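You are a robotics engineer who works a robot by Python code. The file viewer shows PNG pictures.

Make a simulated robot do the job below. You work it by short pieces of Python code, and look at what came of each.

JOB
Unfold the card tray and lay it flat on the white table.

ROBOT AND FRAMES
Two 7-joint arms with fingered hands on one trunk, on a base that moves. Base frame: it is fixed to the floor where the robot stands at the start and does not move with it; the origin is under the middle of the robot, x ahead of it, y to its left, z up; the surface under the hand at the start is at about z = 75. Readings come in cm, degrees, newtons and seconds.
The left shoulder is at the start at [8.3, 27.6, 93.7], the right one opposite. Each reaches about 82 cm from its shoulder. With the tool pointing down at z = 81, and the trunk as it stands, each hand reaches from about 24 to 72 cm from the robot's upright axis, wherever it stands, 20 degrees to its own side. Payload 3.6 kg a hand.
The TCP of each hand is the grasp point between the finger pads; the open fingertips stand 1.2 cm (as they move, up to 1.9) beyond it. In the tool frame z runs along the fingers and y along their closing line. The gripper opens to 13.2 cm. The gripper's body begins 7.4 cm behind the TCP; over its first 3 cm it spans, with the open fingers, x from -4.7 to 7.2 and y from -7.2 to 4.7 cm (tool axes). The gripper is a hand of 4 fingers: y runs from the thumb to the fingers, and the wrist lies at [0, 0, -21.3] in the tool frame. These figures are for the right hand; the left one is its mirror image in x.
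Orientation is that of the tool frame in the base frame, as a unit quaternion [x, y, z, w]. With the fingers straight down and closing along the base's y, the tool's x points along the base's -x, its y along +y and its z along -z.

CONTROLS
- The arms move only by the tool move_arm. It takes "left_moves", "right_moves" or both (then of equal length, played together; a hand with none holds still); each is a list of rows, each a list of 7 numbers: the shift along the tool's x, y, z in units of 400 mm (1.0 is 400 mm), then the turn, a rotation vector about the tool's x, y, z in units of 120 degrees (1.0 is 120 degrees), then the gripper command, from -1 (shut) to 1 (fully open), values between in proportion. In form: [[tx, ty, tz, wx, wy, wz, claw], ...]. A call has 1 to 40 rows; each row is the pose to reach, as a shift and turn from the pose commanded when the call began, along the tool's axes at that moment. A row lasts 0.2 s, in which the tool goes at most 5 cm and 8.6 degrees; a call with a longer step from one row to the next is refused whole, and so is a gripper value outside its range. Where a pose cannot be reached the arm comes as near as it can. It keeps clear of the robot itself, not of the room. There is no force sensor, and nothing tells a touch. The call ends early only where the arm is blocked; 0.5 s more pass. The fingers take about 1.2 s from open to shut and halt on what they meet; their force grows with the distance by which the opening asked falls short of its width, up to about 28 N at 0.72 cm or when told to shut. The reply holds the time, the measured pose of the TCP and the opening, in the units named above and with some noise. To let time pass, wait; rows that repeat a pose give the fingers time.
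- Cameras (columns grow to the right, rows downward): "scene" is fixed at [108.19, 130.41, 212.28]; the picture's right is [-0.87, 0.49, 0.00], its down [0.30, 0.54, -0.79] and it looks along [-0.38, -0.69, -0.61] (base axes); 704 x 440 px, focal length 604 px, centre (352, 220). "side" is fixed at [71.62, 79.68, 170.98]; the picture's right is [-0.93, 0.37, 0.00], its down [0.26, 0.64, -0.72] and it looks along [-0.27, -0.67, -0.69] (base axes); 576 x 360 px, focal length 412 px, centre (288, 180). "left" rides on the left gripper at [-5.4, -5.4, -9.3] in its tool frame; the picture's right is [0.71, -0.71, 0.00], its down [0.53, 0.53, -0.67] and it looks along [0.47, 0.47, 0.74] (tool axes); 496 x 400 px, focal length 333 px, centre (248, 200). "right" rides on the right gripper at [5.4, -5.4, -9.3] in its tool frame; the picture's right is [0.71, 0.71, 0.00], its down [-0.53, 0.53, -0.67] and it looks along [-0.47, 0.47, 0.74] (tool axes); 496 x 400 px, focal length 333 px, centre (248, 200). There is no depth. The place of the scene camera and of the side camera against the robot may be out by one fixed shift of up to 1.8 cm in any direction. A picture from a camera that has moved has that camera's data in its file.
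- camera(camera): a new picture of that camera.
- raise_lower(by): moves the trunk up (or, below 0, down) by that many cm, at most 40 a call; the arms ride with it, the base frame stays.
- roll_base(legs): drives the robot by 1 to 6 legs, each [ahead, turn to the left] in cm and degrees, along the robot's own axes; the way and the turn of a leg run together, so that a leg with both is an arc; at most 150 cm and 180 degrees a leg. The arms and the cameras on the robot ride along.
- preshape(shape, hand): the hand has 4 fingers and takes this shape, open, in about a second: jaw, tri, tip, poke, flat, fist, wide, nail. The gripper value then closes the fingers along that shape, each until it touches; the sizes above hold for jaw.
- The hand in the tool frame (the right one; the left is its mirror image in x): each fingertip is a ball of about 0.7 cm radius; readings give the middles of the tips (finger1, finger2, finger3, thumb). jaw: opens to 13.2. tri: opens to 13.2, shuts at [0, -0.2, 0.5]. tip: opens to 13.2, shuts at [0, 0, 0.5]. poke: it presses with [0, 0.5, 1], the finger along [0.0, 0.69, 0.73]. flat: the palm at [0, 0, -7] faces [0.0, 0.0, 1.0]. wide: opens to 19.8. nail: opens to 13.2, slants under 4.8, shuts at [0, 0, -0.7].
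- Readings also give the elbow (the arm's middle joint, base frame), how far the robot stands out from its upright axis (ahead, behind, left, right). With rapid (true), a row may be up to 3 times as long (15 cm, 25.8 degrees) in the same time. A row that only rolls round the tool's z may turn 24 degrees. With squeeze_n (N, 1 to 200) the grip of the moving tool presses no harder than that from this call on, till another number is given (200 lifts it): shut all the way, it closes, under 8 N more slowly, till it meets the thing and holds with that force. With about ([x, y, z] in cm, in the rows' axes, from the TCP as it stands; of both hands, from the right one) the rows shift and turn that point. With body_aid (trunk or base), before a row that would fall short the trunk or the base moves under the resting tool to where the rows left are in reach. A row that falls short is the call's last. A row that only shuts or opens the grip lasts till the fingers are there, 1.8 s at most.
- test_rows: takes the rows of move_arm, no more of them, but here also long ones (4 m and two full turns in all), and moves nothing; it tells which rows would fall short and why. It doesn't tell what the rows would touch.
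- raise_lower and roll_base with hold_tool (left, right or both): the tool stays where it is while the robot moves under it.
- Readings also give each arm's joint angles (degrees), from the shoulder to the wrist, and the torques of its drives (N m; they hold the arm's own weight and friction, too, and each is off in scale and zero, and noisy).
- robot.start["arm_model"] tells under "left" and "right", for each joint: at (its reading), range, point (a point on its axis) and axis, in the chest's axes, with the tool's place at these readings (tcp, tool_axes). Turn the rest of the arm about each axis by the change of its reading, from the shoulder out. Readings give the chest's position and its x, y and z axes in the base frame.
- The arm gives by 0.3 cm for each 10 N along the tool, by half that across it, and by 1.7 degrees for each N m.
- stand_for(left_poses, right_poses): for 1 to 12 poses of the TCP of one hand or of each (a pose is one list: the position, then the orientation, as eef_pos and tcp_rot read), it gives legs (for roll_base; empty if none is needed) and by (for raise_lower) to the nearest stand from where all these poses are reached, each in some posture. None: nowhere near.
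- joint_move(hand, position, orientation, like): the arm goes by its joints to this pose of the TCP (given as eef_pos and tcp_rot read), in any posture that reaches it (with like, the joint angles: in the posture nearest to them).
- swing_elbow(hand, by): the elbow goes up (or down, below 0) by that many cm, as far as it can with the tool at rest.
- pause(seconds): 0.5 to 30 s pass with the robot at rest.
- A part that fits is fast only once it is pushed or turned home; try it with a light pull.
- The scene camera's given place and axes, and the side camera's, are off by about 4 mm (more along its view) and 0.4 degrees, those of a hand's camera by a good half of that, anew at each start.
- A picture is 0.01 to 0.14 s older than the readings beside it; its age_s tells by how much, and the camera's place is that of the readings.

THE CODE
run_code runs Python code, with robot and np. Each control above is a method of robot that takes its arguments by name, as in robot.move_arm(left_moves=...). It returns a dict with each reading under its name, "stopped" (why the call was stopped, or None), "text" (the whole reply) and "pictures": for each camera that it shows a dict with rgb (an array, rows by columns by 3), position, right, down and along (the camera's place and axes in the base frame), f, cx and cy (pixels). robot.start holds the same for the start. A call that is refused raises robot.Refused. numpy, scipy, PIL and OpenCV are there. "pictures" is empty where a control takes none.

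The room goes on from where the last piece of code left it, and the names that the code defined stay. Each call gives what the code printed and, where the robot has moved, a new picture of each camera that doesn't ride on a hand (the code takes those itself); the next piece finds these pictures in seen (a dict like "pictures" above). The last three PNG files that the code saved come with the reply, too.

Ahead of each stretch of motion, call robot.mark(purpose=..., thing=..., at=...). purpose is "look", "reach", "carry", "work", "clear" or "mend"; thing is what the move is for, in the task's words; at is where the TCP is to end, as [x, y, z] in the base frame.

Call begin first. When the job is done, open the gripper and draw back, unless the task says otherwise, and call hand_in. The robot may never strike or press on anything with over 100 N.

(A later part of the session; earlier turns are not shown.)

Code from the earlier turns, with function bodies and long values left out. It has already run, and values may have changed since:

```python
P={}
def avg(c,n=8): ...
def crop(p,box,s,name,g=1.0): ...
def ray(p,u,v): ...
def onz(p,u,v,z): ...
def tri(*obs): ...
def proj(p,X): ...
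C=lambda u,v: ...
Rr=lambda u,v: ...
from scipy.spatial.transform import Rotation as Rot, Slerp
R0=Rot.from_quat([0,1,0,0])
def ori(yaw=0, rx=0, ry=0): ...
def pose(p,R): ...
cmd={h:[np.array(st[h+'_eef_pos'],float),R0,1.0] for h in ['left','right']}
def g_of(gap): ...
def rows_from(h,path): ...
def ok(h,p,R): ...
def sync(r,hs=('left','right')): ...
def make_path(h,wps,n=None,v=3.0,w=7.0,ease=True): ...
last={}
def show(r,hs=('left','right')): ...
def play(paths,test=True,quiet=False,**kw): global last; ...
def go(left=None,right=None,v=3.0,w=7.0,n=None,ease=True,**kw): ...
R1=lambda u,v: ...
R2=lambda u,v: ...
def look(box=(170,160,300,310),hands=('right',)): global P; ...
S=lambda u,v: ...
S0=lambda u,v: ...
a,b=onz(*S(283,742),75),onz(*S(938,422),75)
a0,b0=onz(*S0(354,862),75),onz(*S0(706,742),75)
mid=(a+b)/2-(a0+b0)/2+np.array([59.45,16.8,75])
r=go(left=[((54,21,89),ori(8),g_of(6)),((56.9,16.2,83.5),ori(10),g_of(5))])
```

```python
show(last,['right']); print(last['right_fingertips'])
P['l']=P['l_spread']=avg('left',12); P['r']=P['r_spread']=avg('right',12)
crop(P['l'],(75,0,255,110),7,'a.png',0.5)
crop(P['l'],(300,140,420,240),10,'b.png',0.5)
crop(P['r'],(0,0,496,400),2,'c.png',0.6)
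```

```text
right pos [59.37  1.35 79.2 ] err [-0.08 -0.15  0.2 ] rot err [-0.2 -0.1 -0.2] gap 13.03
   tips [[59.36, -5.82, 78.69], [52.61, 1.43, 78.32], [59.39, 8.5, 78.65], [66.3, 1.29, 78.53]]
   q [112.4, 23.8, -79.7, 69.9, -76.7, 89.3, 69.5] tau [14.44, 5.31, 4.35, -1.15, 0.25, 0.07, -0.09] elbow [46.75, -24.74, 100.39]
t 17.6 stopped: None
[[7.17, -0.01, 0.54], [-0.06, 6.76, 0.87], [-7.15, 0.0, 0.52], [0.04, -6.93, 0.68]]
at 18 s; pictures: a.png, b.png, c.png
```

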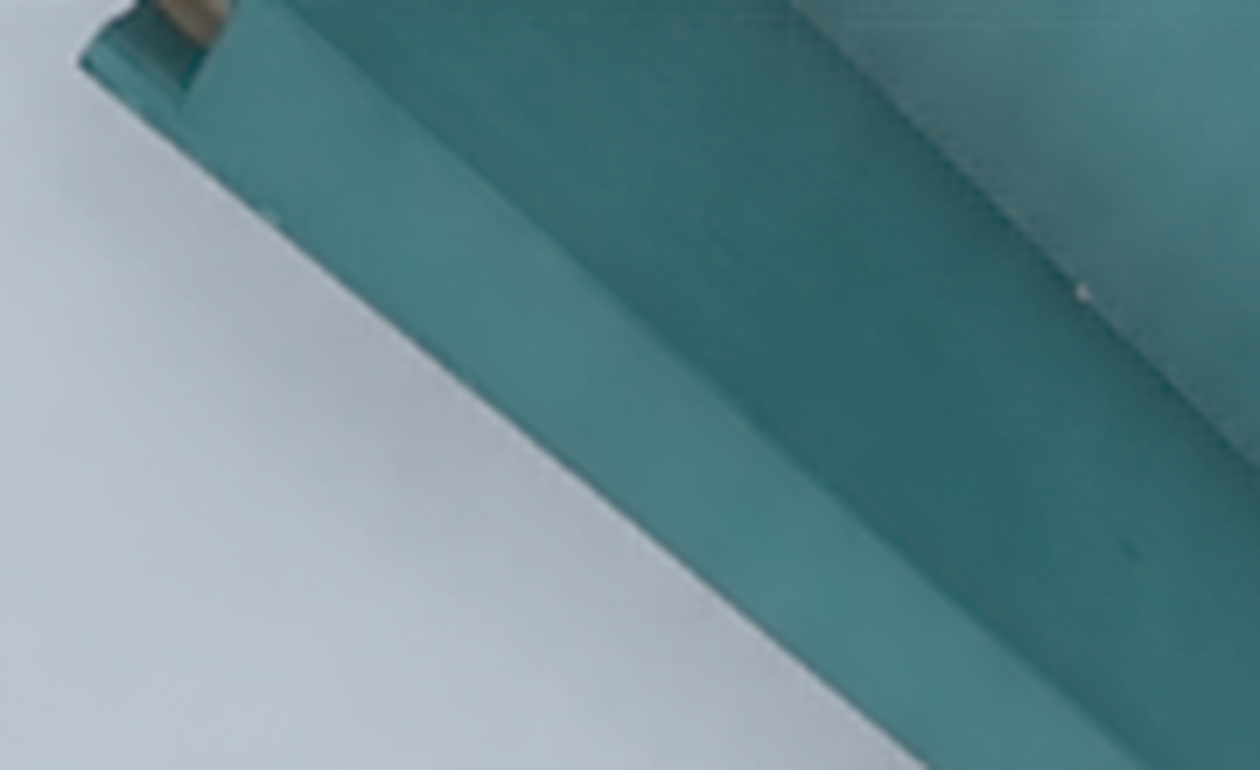

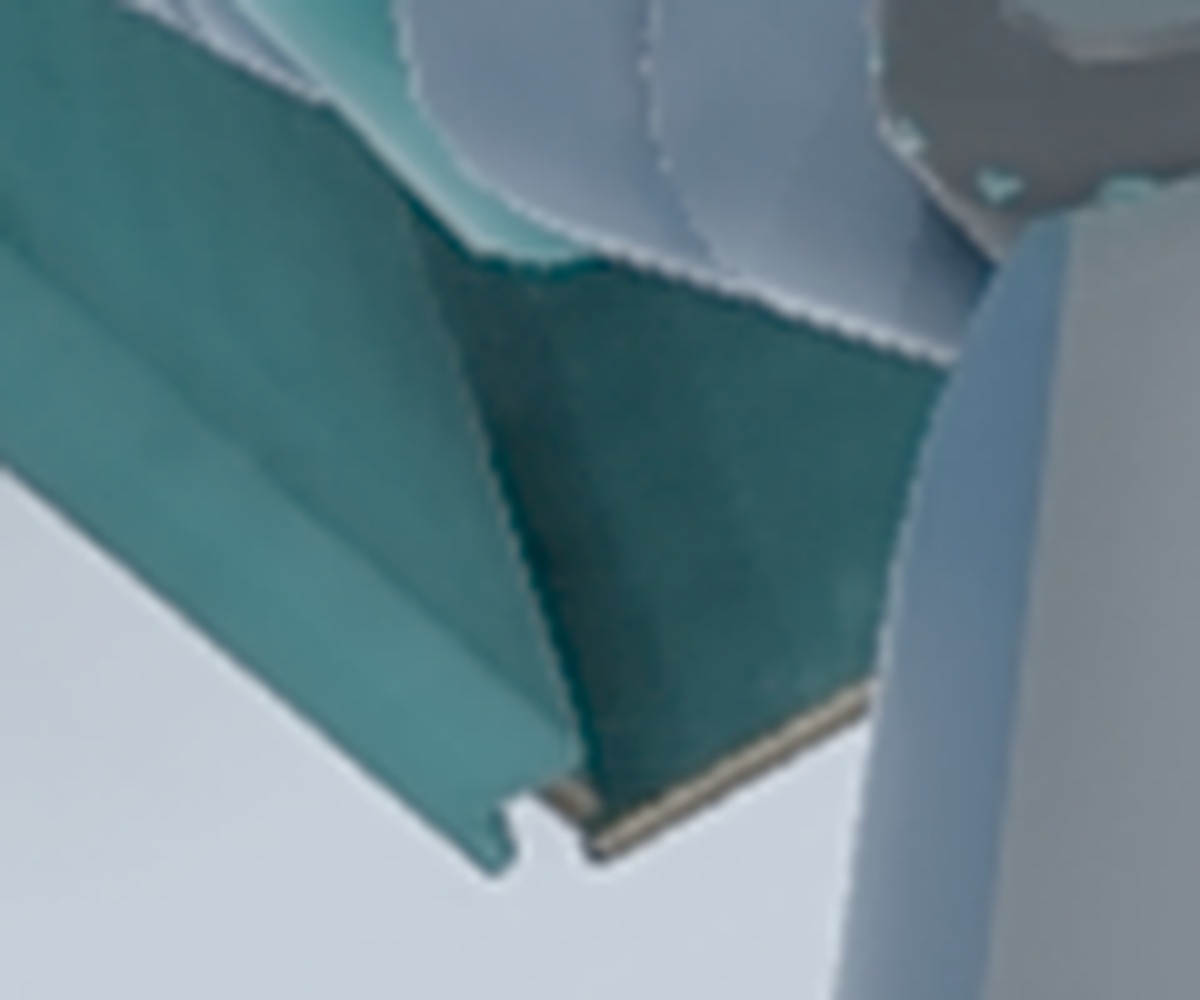

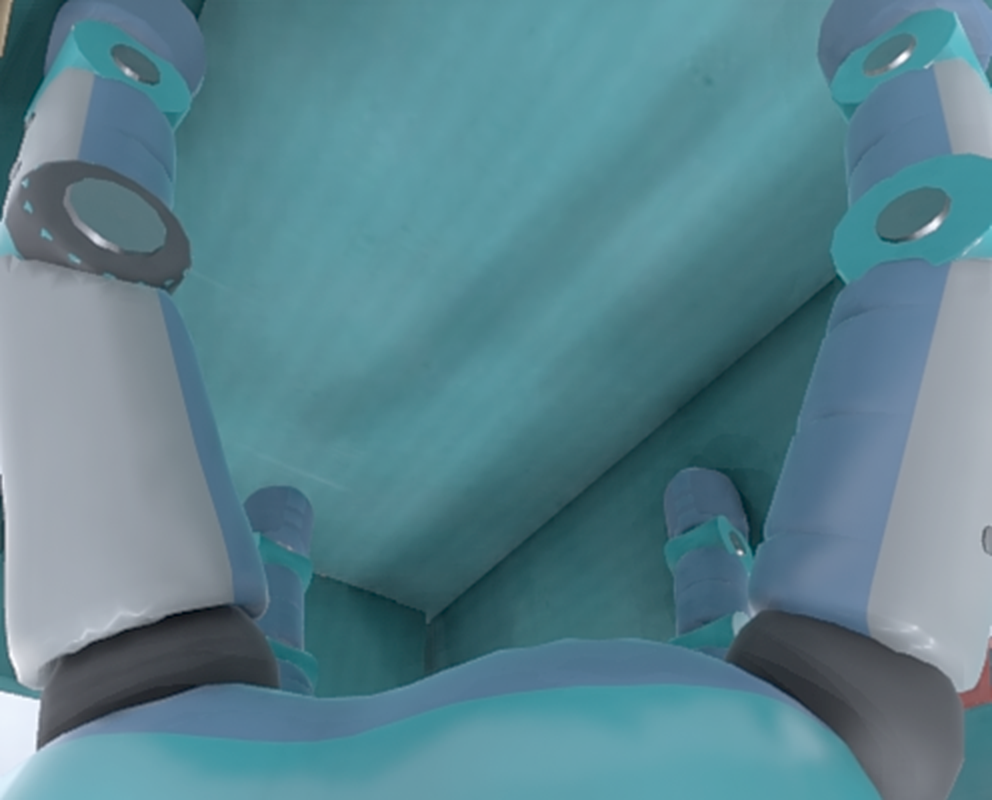

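```python
def tori(yaw_tray,spin=0,lean_u=0,lean_n=0):
    """tool down; spin about own axis relative to tray; lean_u>0: tool z points toward +u (top toward -u); lean_n>0: tool z points toward +n"""
    return Rot.from_euler('z',yaw_tray,degrees=True)*Rot.from_euler('y',-lean_n,degrees=True)*Rot.from_euler('x',lean_u,degrees=True)*Rot.from_euler('z',spin,degrees=True)*R0
robot.mark(purpose='reach',thing='card tray floor',at=[59.9,-1,77.6])
r=go(right=[((59.45,1.3,79),ori(90),g_of(9.5)),((59.8,-0.5,78.9),tori(9,45,22),g_of(9)),((59.9,-1,77.6),tori(9,45,22),g_of(9))],v=1.5,w=6.5)
P['l']=avg('left',12); P['r']=avg('right',12)
crop(P['l'],(0,0,496,400),2,'a.png',0.6)
crop(P['l'],(300,140,420,240),10,'b.png',0.5)
crop(P['r'],(0,0,496,400),2,'c.png',0.6)
```

```text
right pos [59.97 -1.06 77.85] err [ 0.07 -0.06  0.25] rot err [-0.1 -0.2  0.2] gap 8.98
   tips [[56.83, -4.74, 76.05], [55.75, 2.01, 78.81], [63.07, 3.05, 78.74], [64.15, -3.7, 75.97]]
   q [101.6, 38.7, -74.2, 82.7, -71.5, 72.7, 99.5] tau [13.4, 4.8, 3.83, -1.01, -0.18, -0.09, -0.05] elbow [46.41, -34.2, 97.24]
t 21.7 stopped: None
at 22 s; pictures: scene, side, a.png, b.png, c.png
```

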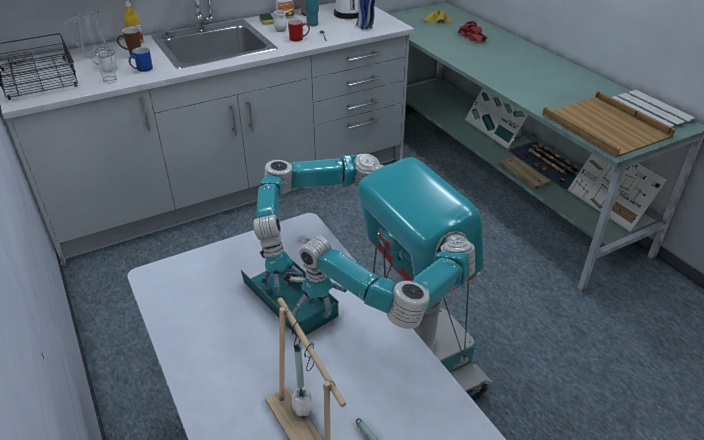

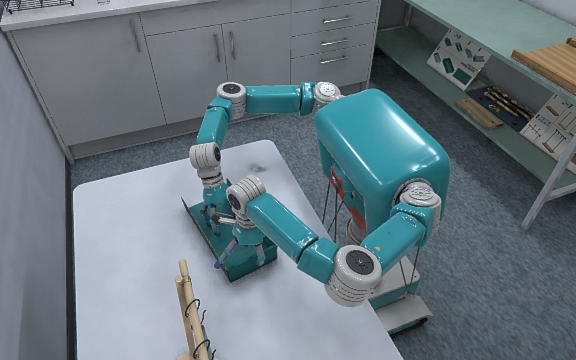

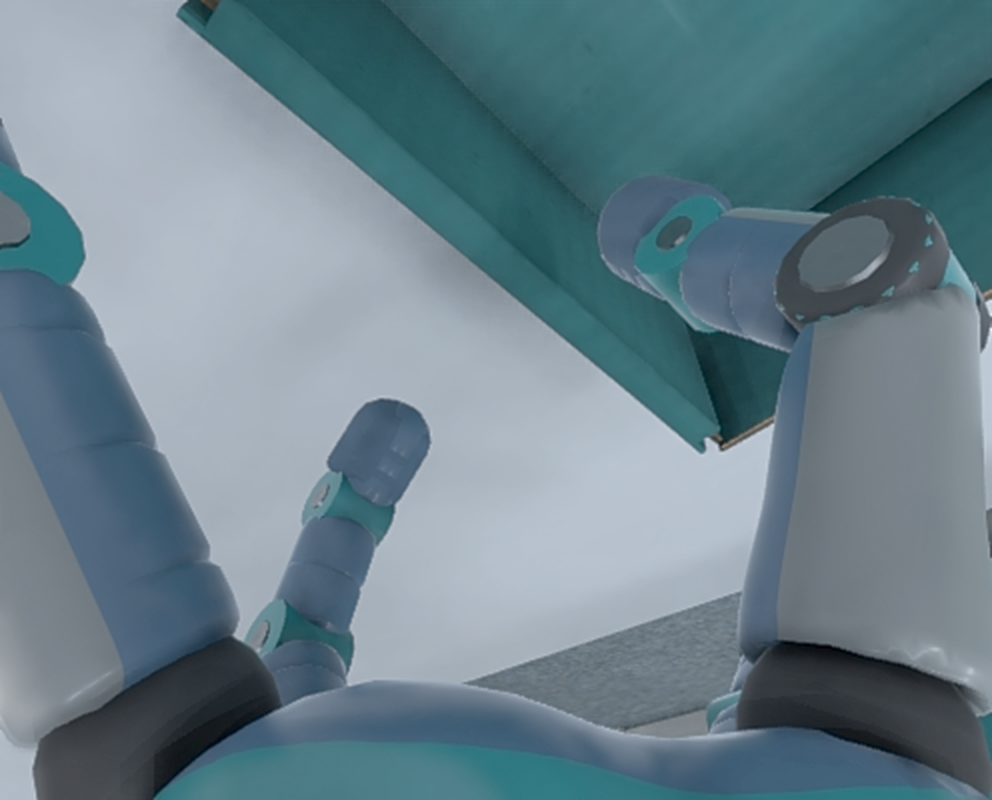

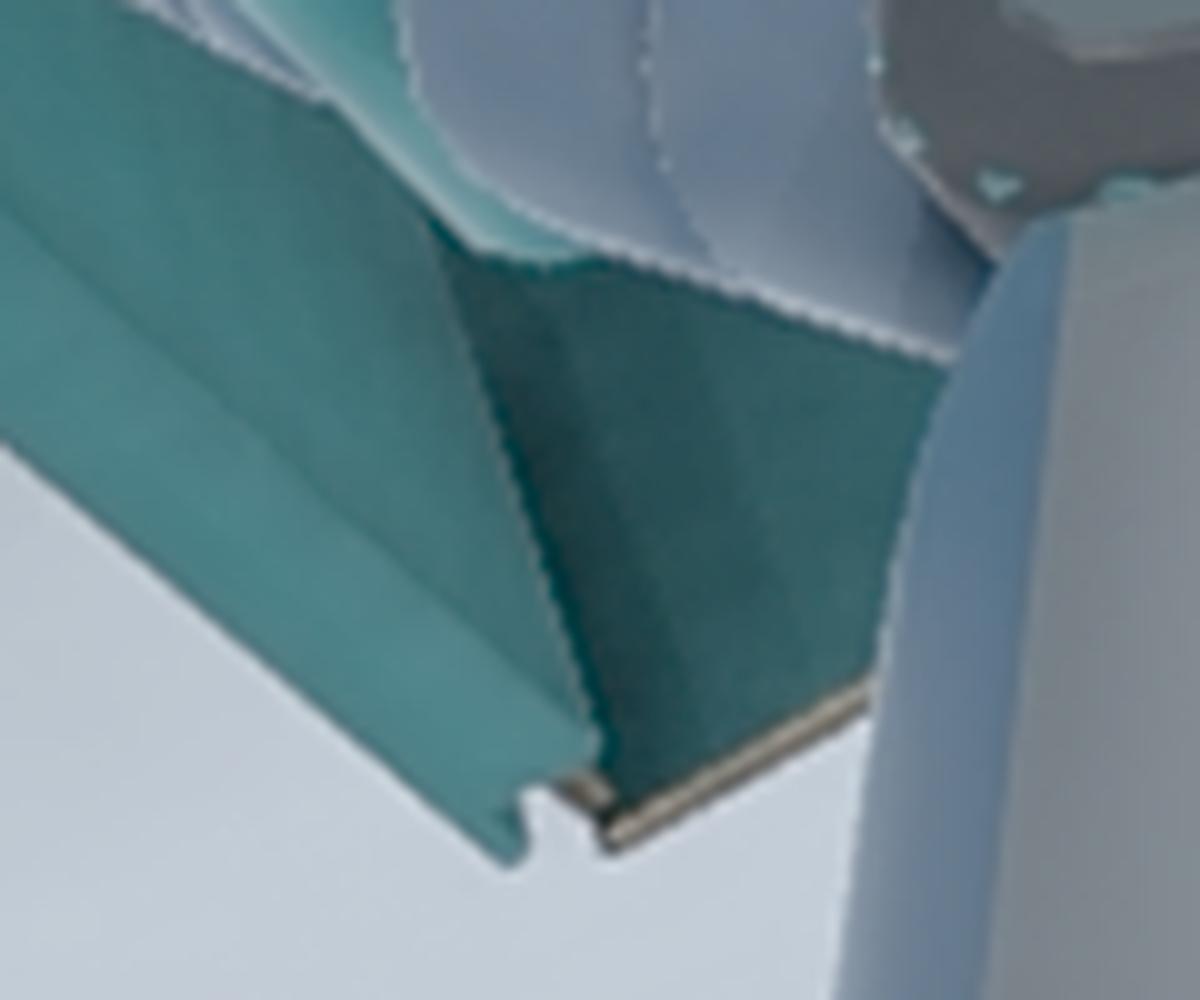

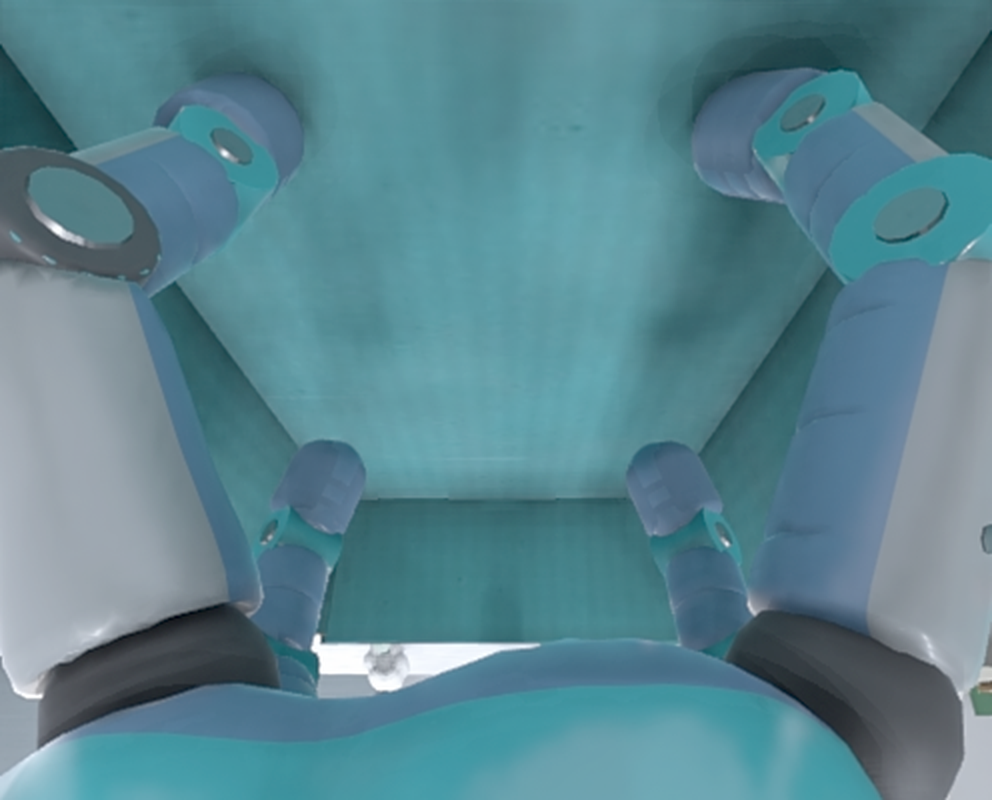

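```python
p=P['r']=avg('right',16)
crop(p,(150,235,350,335),8,'a.png',0.6)
crop(P['l'],(170,0,320,110),8,'b.png',0.5)
L=lambda u,v:(P['l'],u/2,v/2)
Rr=lambda u,v:(P['r'],u/2,v/2)
print('foot',[onz(*Rr(*uv),75.3).round(2).tolist() for uv in [(385,498),(450,498),(555,498),(615,498)]])
print('foot L',[onz(*L(*uv),75.3).round(2).tolist() for uv in [(385,3),(590,205)]])
for z in [80.7,80.9,81.1]:
    print(z,'outer',[onz(*L(*uv),z).round(2).tolist() for uv in [(177,15),(702,454)]],'inner',[onz(*L(*uv),z).round(2).tolist() for uv in [(235,3),(720,427)]],'R inner',[onz(*Rr(*uv),z).round(2).tolist() for uv in [(328,642),(540,643)]])
print(last['right_fingertips'])
```

```text
foot [[61.95, 15.58, 75.3], [59.29, 15.13, 75.3], [55.01, 14.4, 75.3], [52.57, 13.98, 75.3]]
foot L [[61.72, 15.99, 75.3], [54.59, 14.61, 75.3]]
80.7 outer [[63.98, 17.63, 80.7], [49.23, 14.9, 80.7]] inner [[63.55, 16.72, 80.7], [49.91, 14.1, 80.7]] R inner [[63.81, 18.14, 80.7], [55.23, 16.91, 80.7]]
80.9 outer [[63.97, 17.54, 80.9], [49.45, 14.85, 80.9]] inner [[63.54, 16.64, 80.9], [50.12, 14.06, 80.9]] R inner [[63.67, 16.27, 80.9], [55.64, 15.12, 80.9]]
81.1 outer [[63.96, 17.44, 81.1], [49.68, 14.8, 81.1]] inner [[63.54, 16.56, 81.1], [50.34, 14.03, 81.1]] R inner [[63.54, 14.4, 81.1], [56.05, 13.33, 81.1]]
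[[5.13, 0.09, 0.49], [-0.09, 5.28, 0.48], [-5.2, -0.06, 0.51], [0.04, -5.26, 0.54]]
at 22 s; pictures: a.png, b.png
```

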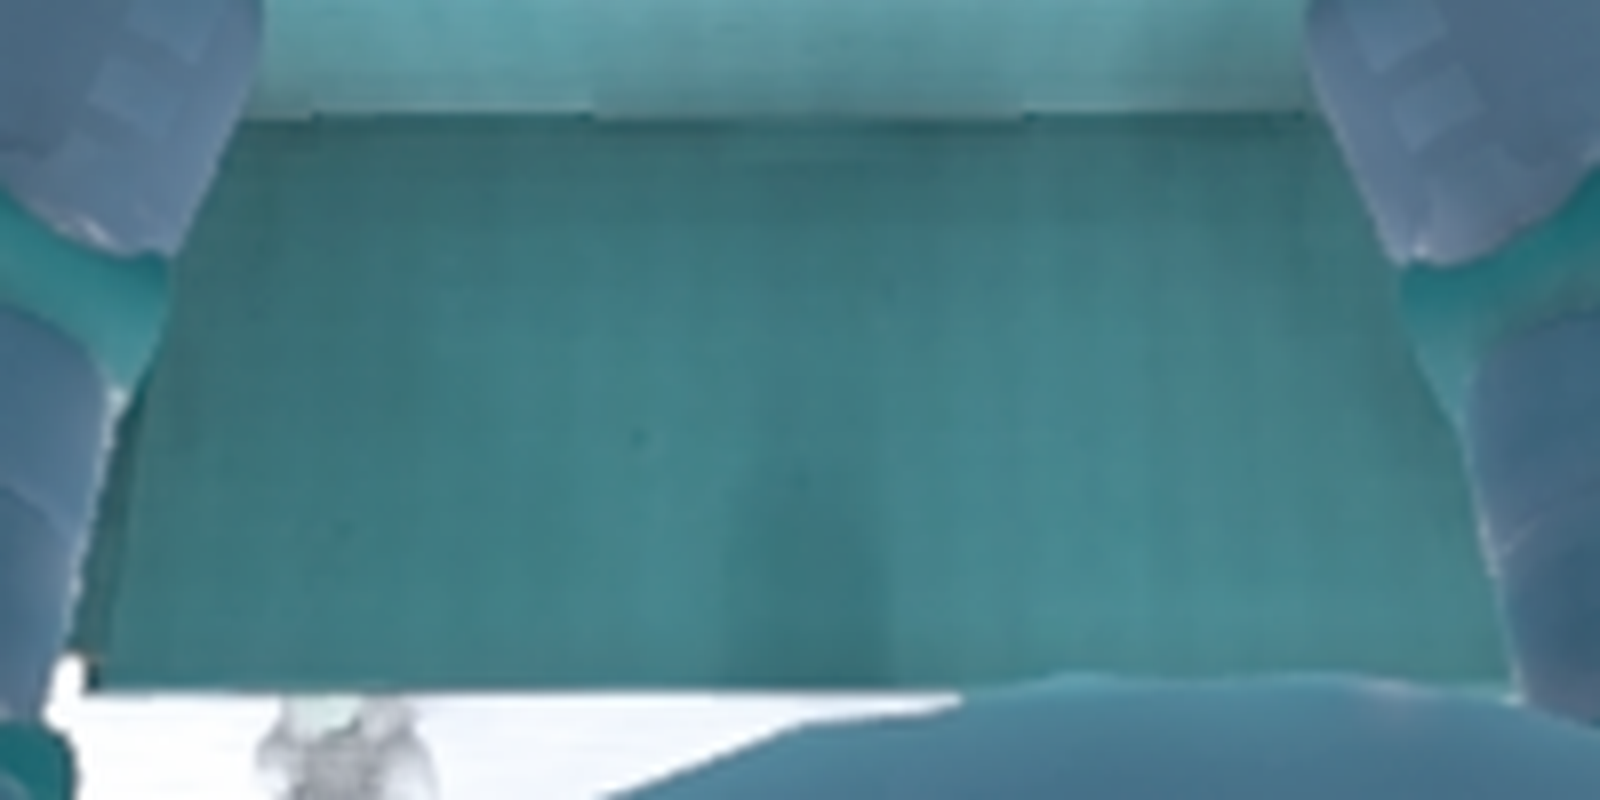

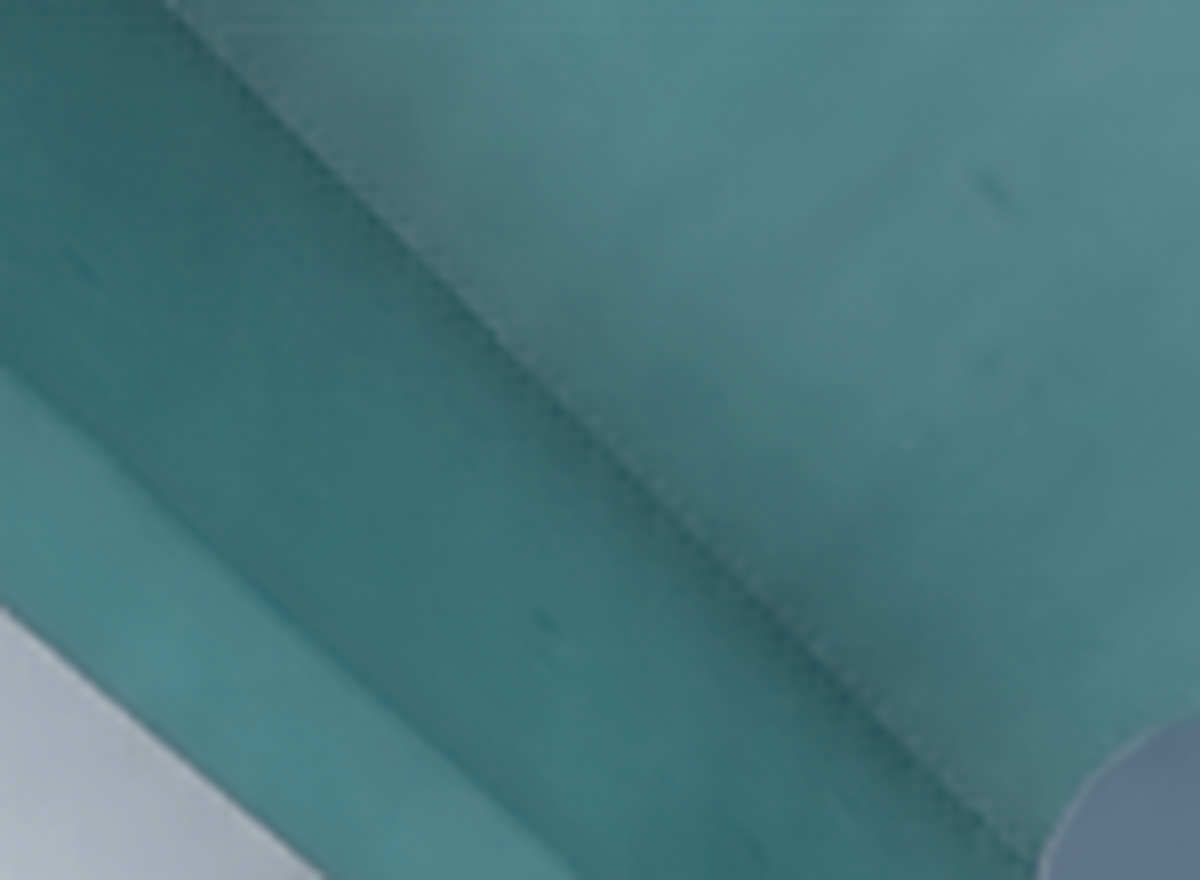

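```python
ty=10.0
def UN(ty): 
    a=np.radians(ty); return np.array([-np.sin(a),np.cos(a),0]),np.array([np.cos(a),np.sin(a),0])
U,N=UN(ty); Z=np.array([0,0,1.])
robot.mark(purpose='reach',thing='card tray end wall',at=[56.9,15.9,80.2])
pl=np.array([56.9,15.9,80.2])
r=go(left=[(pl,tori(ty),g_of(2.6))],right=[((59.9,-1,77.25),tori(9,45,22),g_of(9))],v=1.2)
r=play({'left':[(pl,tori(ty),-1.0)]},squeeze_n=20)
robot.mark(purpose='work',thing='card tray inner flap',at=[56.85,16.1,80.3])
piv=pl+0.43*U-0.5*Z
def about(p,R,piv,axis,deg):
    Q=Rot.from_rotvec(np.array(axis)*deg,degrees=True); return piv+Q.apply(p-piv),Q*R
path=[about(pl,tori(ty),piv,N,-a)+(-1.0,) for a in [2,6,11,16,20,22]]
r=play({'left':path}); show(r,['right']); print(r['left_fingertips'])
def look2(gam=0.6):
    P['l']=avg('left',6); P['r']=avg('right',6); P['s']=avg('side',4)
    crop(P['l'],(0,0,496,400),2,'a.png',gam)
    crop(P['r'],(130,200,370,350),5,'b.png',gam)
    crop(P['s'],(160,170,310,320),6,'c.png',gam)
look2()
```

```text
left pos [56.82 15.91 80.28] err [-0.08  0.01  0.08] rot err [-0.   0.1 -0.4] gap 2.65
   tips [[65.97, 17.44, 80.83], [56.59, 17.17, 80.04], [47.69, 14.33, 81.05], [57.02, 14.44, 79.99]]
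   q [100.2, 53.8, -69.2, 99.8, -79.9, 94.7, -11.8] tau [14.3, 3.75, 6.53, -0.61, 0.04, -0.06, 0.01] elbow [43.57, 41.56, 98.89]
right pos [59.84 -1.19 77.97] err [-0.06 -0.19  0.72] rot err [-0.5  0.1  0.2] gap 8.97
   tips [[56.84, -4.81, 76.28], [55.63, 1.89, 78.93], [62.95, 2.93, 78.82], [63.89, -3.71, 76.17]]
   q [101.7, 38.5, -74.3, 82.6, -71.5, 73.0, 99.6] tau [11.87, 4.25, 2.86, -0.38, -0.29, -0.29, -0.04] elbow [46.51, -34.19, 97.35]
t 23.2 stopped: None
left pos [56.84 15.92 80.26] err [-0.06  0.02  0.06] rot err [-0.   0.1 -0.4] gap 1.39
   tips [[65.3, 17.33, 80.35], [56.75, 16.63, 80.04], [48.6, 14.48, 80.42], [57.03, 14.96, 79.96]]
   q [100.2, 53.8, -69.2, 99.9, -79.9, 94.7, -11.8] tau [15.36, 3.65, 6.9, -0.85, 0.08, -0.06, 0.02] elbow [43.57, 41.56, 98.89]
t 24.9 stopped: None
left pos [56.67 16.22 80.34] err [-0.19  0.1   0.02] rot err [0.7 0.2 0.1] gap 1.24
   tips [[64.55, 17.56, 80.21], [56.58, 16.75, 80.0], [48.91, 14.71, 80.18], [56.91, 14.98, 80.39]]
   q [89.5, 65.4, -61.1, 107.8, -76.3, 76.4, -17.3] tau [14.94, 4.43, 8.86, -0.67, 0.44, -1.35, -0.01] elbow [39.94, 47.88, 96.59]
t 26.6 stopped: None
right pos [59.91 -1.12 78.1 ] err [ 0.01 -0.12  0.85] rot err [-0.5  0.1  0.2] gap 9.05
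   tips [[56.77, -4.92, 76.31], [55.7, 1.96, 79.06], [63.02, 3.0, 78.95], [64.01, -3.73, 76.26]]
   q [101.7, 38.5, -74.3, 82.5, -71.5, 72.9, 99.6] tau [11.41, 4.09, 2.62, -0.49, -0.06, 0.13, -0.11] elbow [46.58, -33.84, 97.29]
t 26.6 stopped: None
[[-7.99, -0.02, 0.14], [0.0, 0.62, 0.12], [7.9, -0.05, 0.2], [-0.02, -1.2, 0.41]]
at 27 s; pictures: scene, side, a.png, b.png, c.png
```

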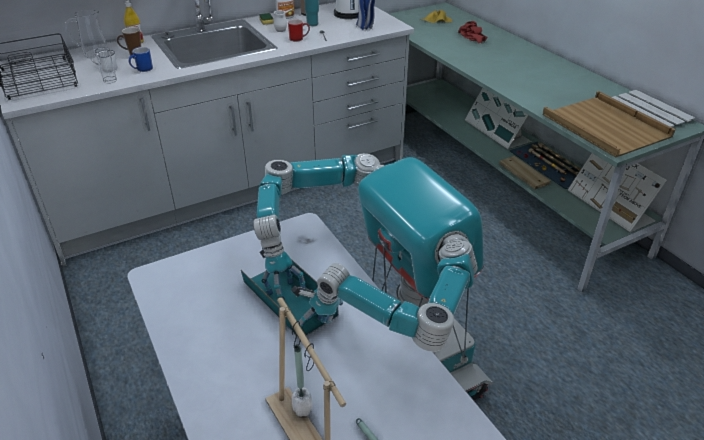

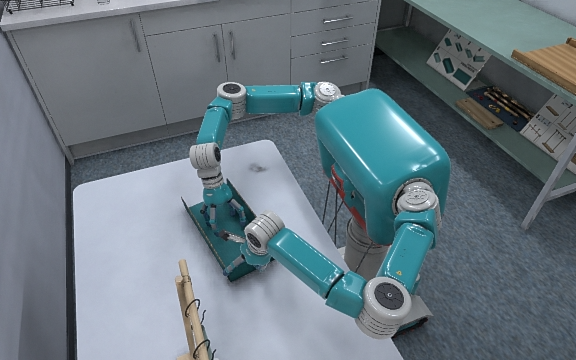

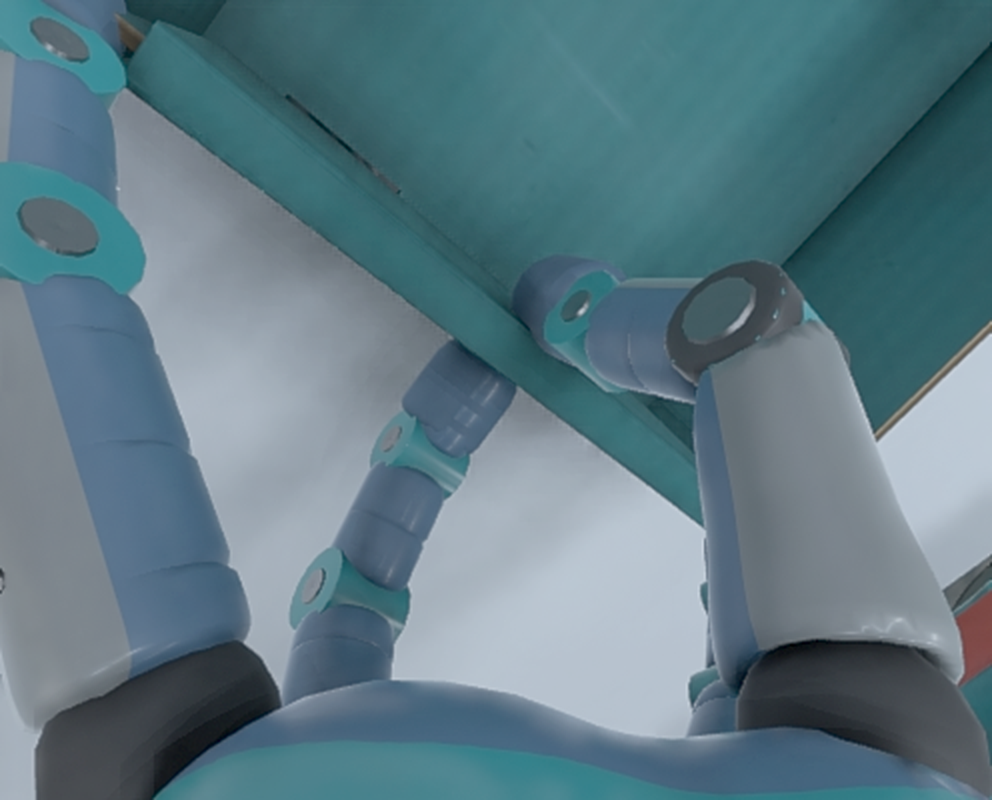

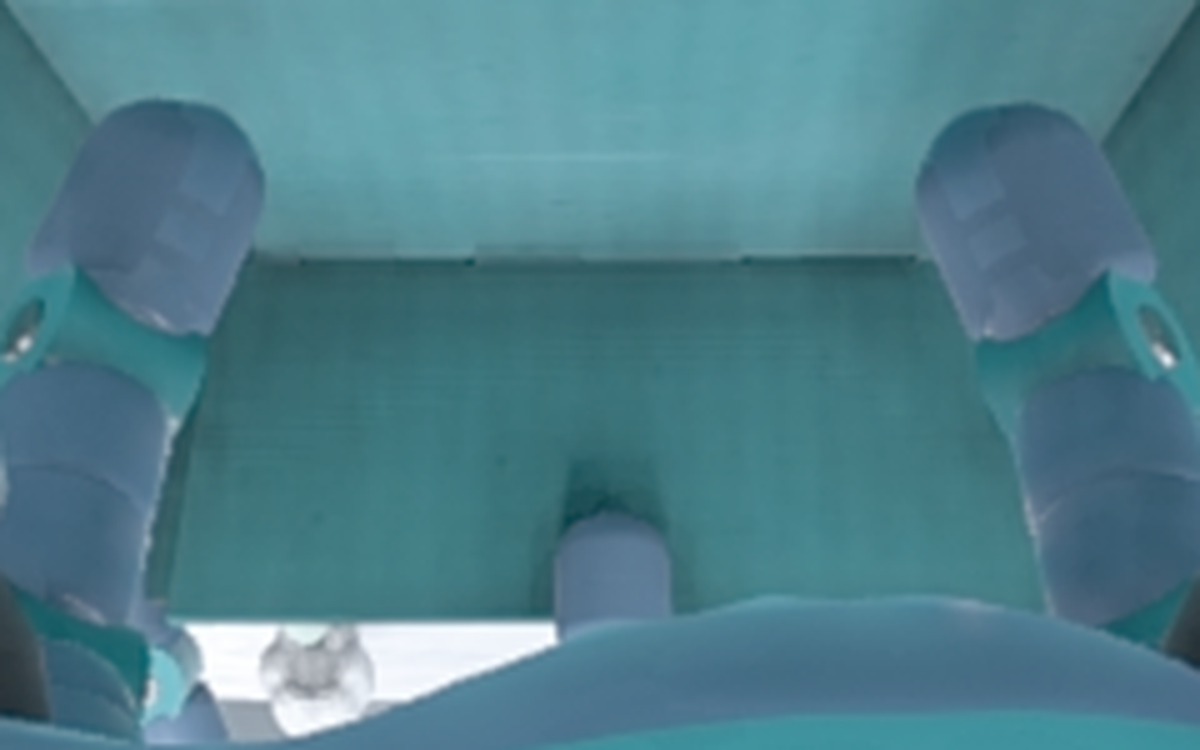

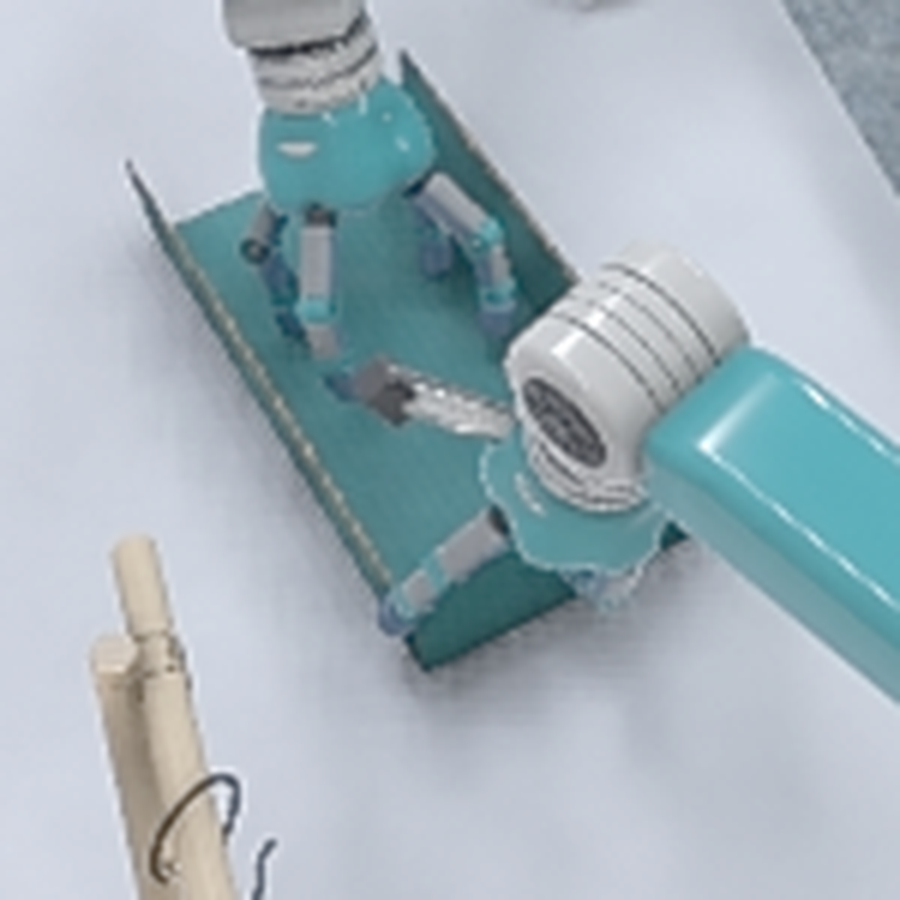

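```python
P['l']=avg('left',16); P['r']=avg('right',16)
crop(P['l'],(120,25,230,115),12,'a.png',0.5)
crop(P['l'],(45,0,135,70),14,'b.png',0.5)
crop(P['r'],(175,240,325,265),11,'c.png',0.55)
L=lambda u,v:(P['l'],u/2,v/2)
print([onz(*L(*uv),75.3).round(2).tolist() for uv in [(289,94),(402,189),(397,193)]],P['l']['position'])
```

```text
[[62.09, 16.08, 75.3], [59.19, 15.5, 75.3], [59.19, 15.65, 75.3]] [62.35 15.65 90.93]
at 27 s; pictures: a.png, b.png, c.png
```

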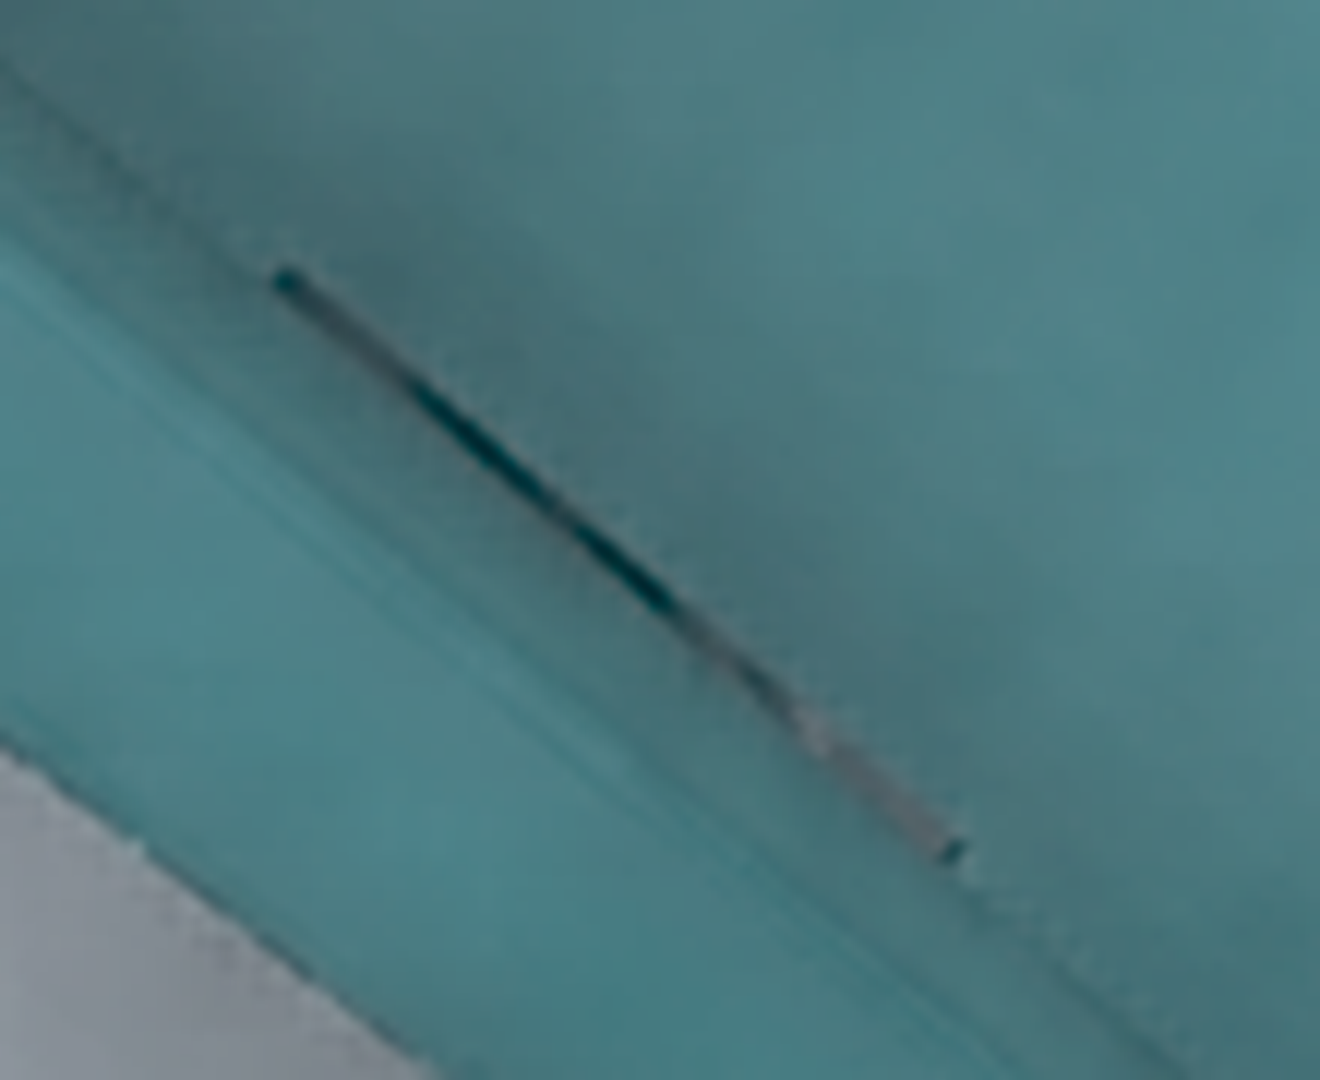

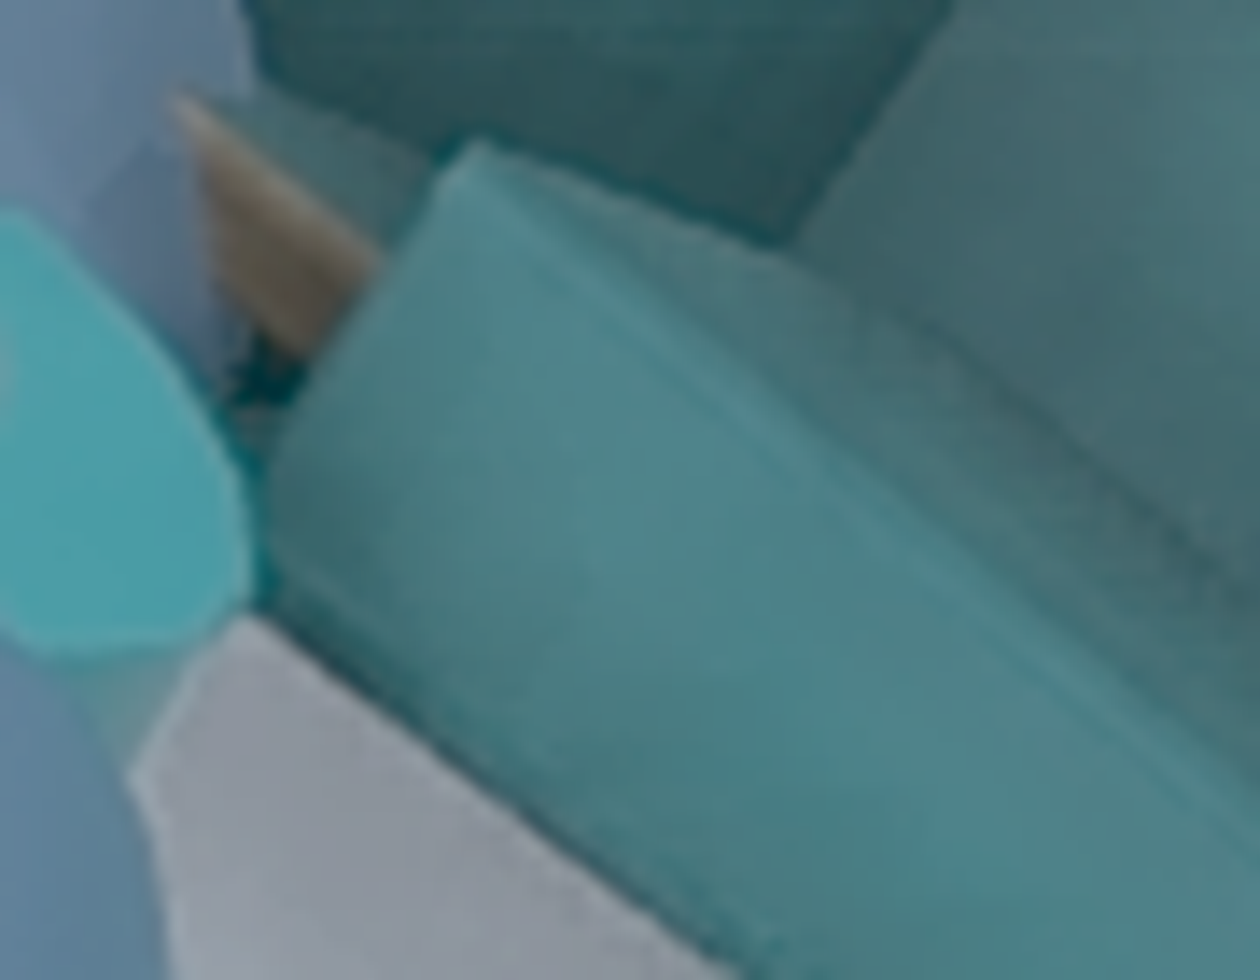

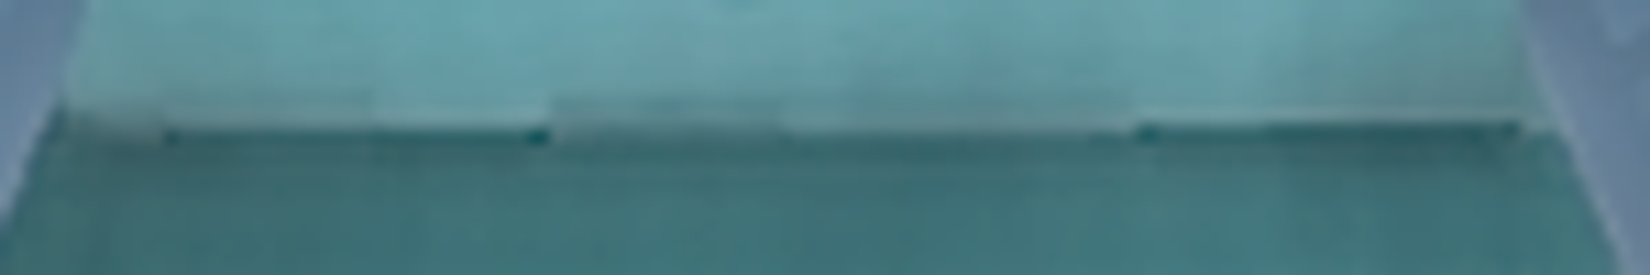

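```python
path=[about(pl,tori(ty),piv,N,-a)+(-1.0,) for a in [23,26,30,34,36]]
r=play({'left':path},squeeze_n=200); show(r,['right']); print(r['left_fingertips'])
look2()
```

```text
left pos [56.79 16.3  80.44] err [-0.04  0.03  0.08] rot err [1.2 0.  0.2] gap 1.38
   tips [[64.46, 17.55, 80.21], [56.7, 16.69, 80.07], [49.14, 14.85, 80.14], [56.96, 14.77, 80.73]]
   q [80.2, 70.9, -55.4, 110.8, -72.1, 64.4, -24.3] tau [14.79, 5.15, 9.83, -0.11, 0.75, -2.03, -0.04] elbow [36.79, 50.95, 94.0]
t 28.1 stopped: None
right pos [59.94 -1.15 78.15] err [ 0.04 -0.15  0.9 ] rot err [-0.6  0.   0.1] gap 9.05
   tips [[56.8, -4.95, 76.37], [55.73, 1.93, 79.1], [63.05, 2.97, 78.99], [64.04, -3.77, 76.32]]
   q [101.7, 38.4, -74.3, 82.3, -71.4, 73.2, 99.4] tau [11.37, 3.86, 2.3, 0.37, -0.01, -0.14, 0.03] elbow [46.58, -33.84, 97.29]
t 28.1 stopped: None
[[-7.77, 0.04, 0.28], [0.02, 0.54, 0.08], [7.79, 0.1, 0.27], [0.1, -1.43, 0.64]]
at 28 s; pictures: scene, side, a.png, b.png, c.png
```

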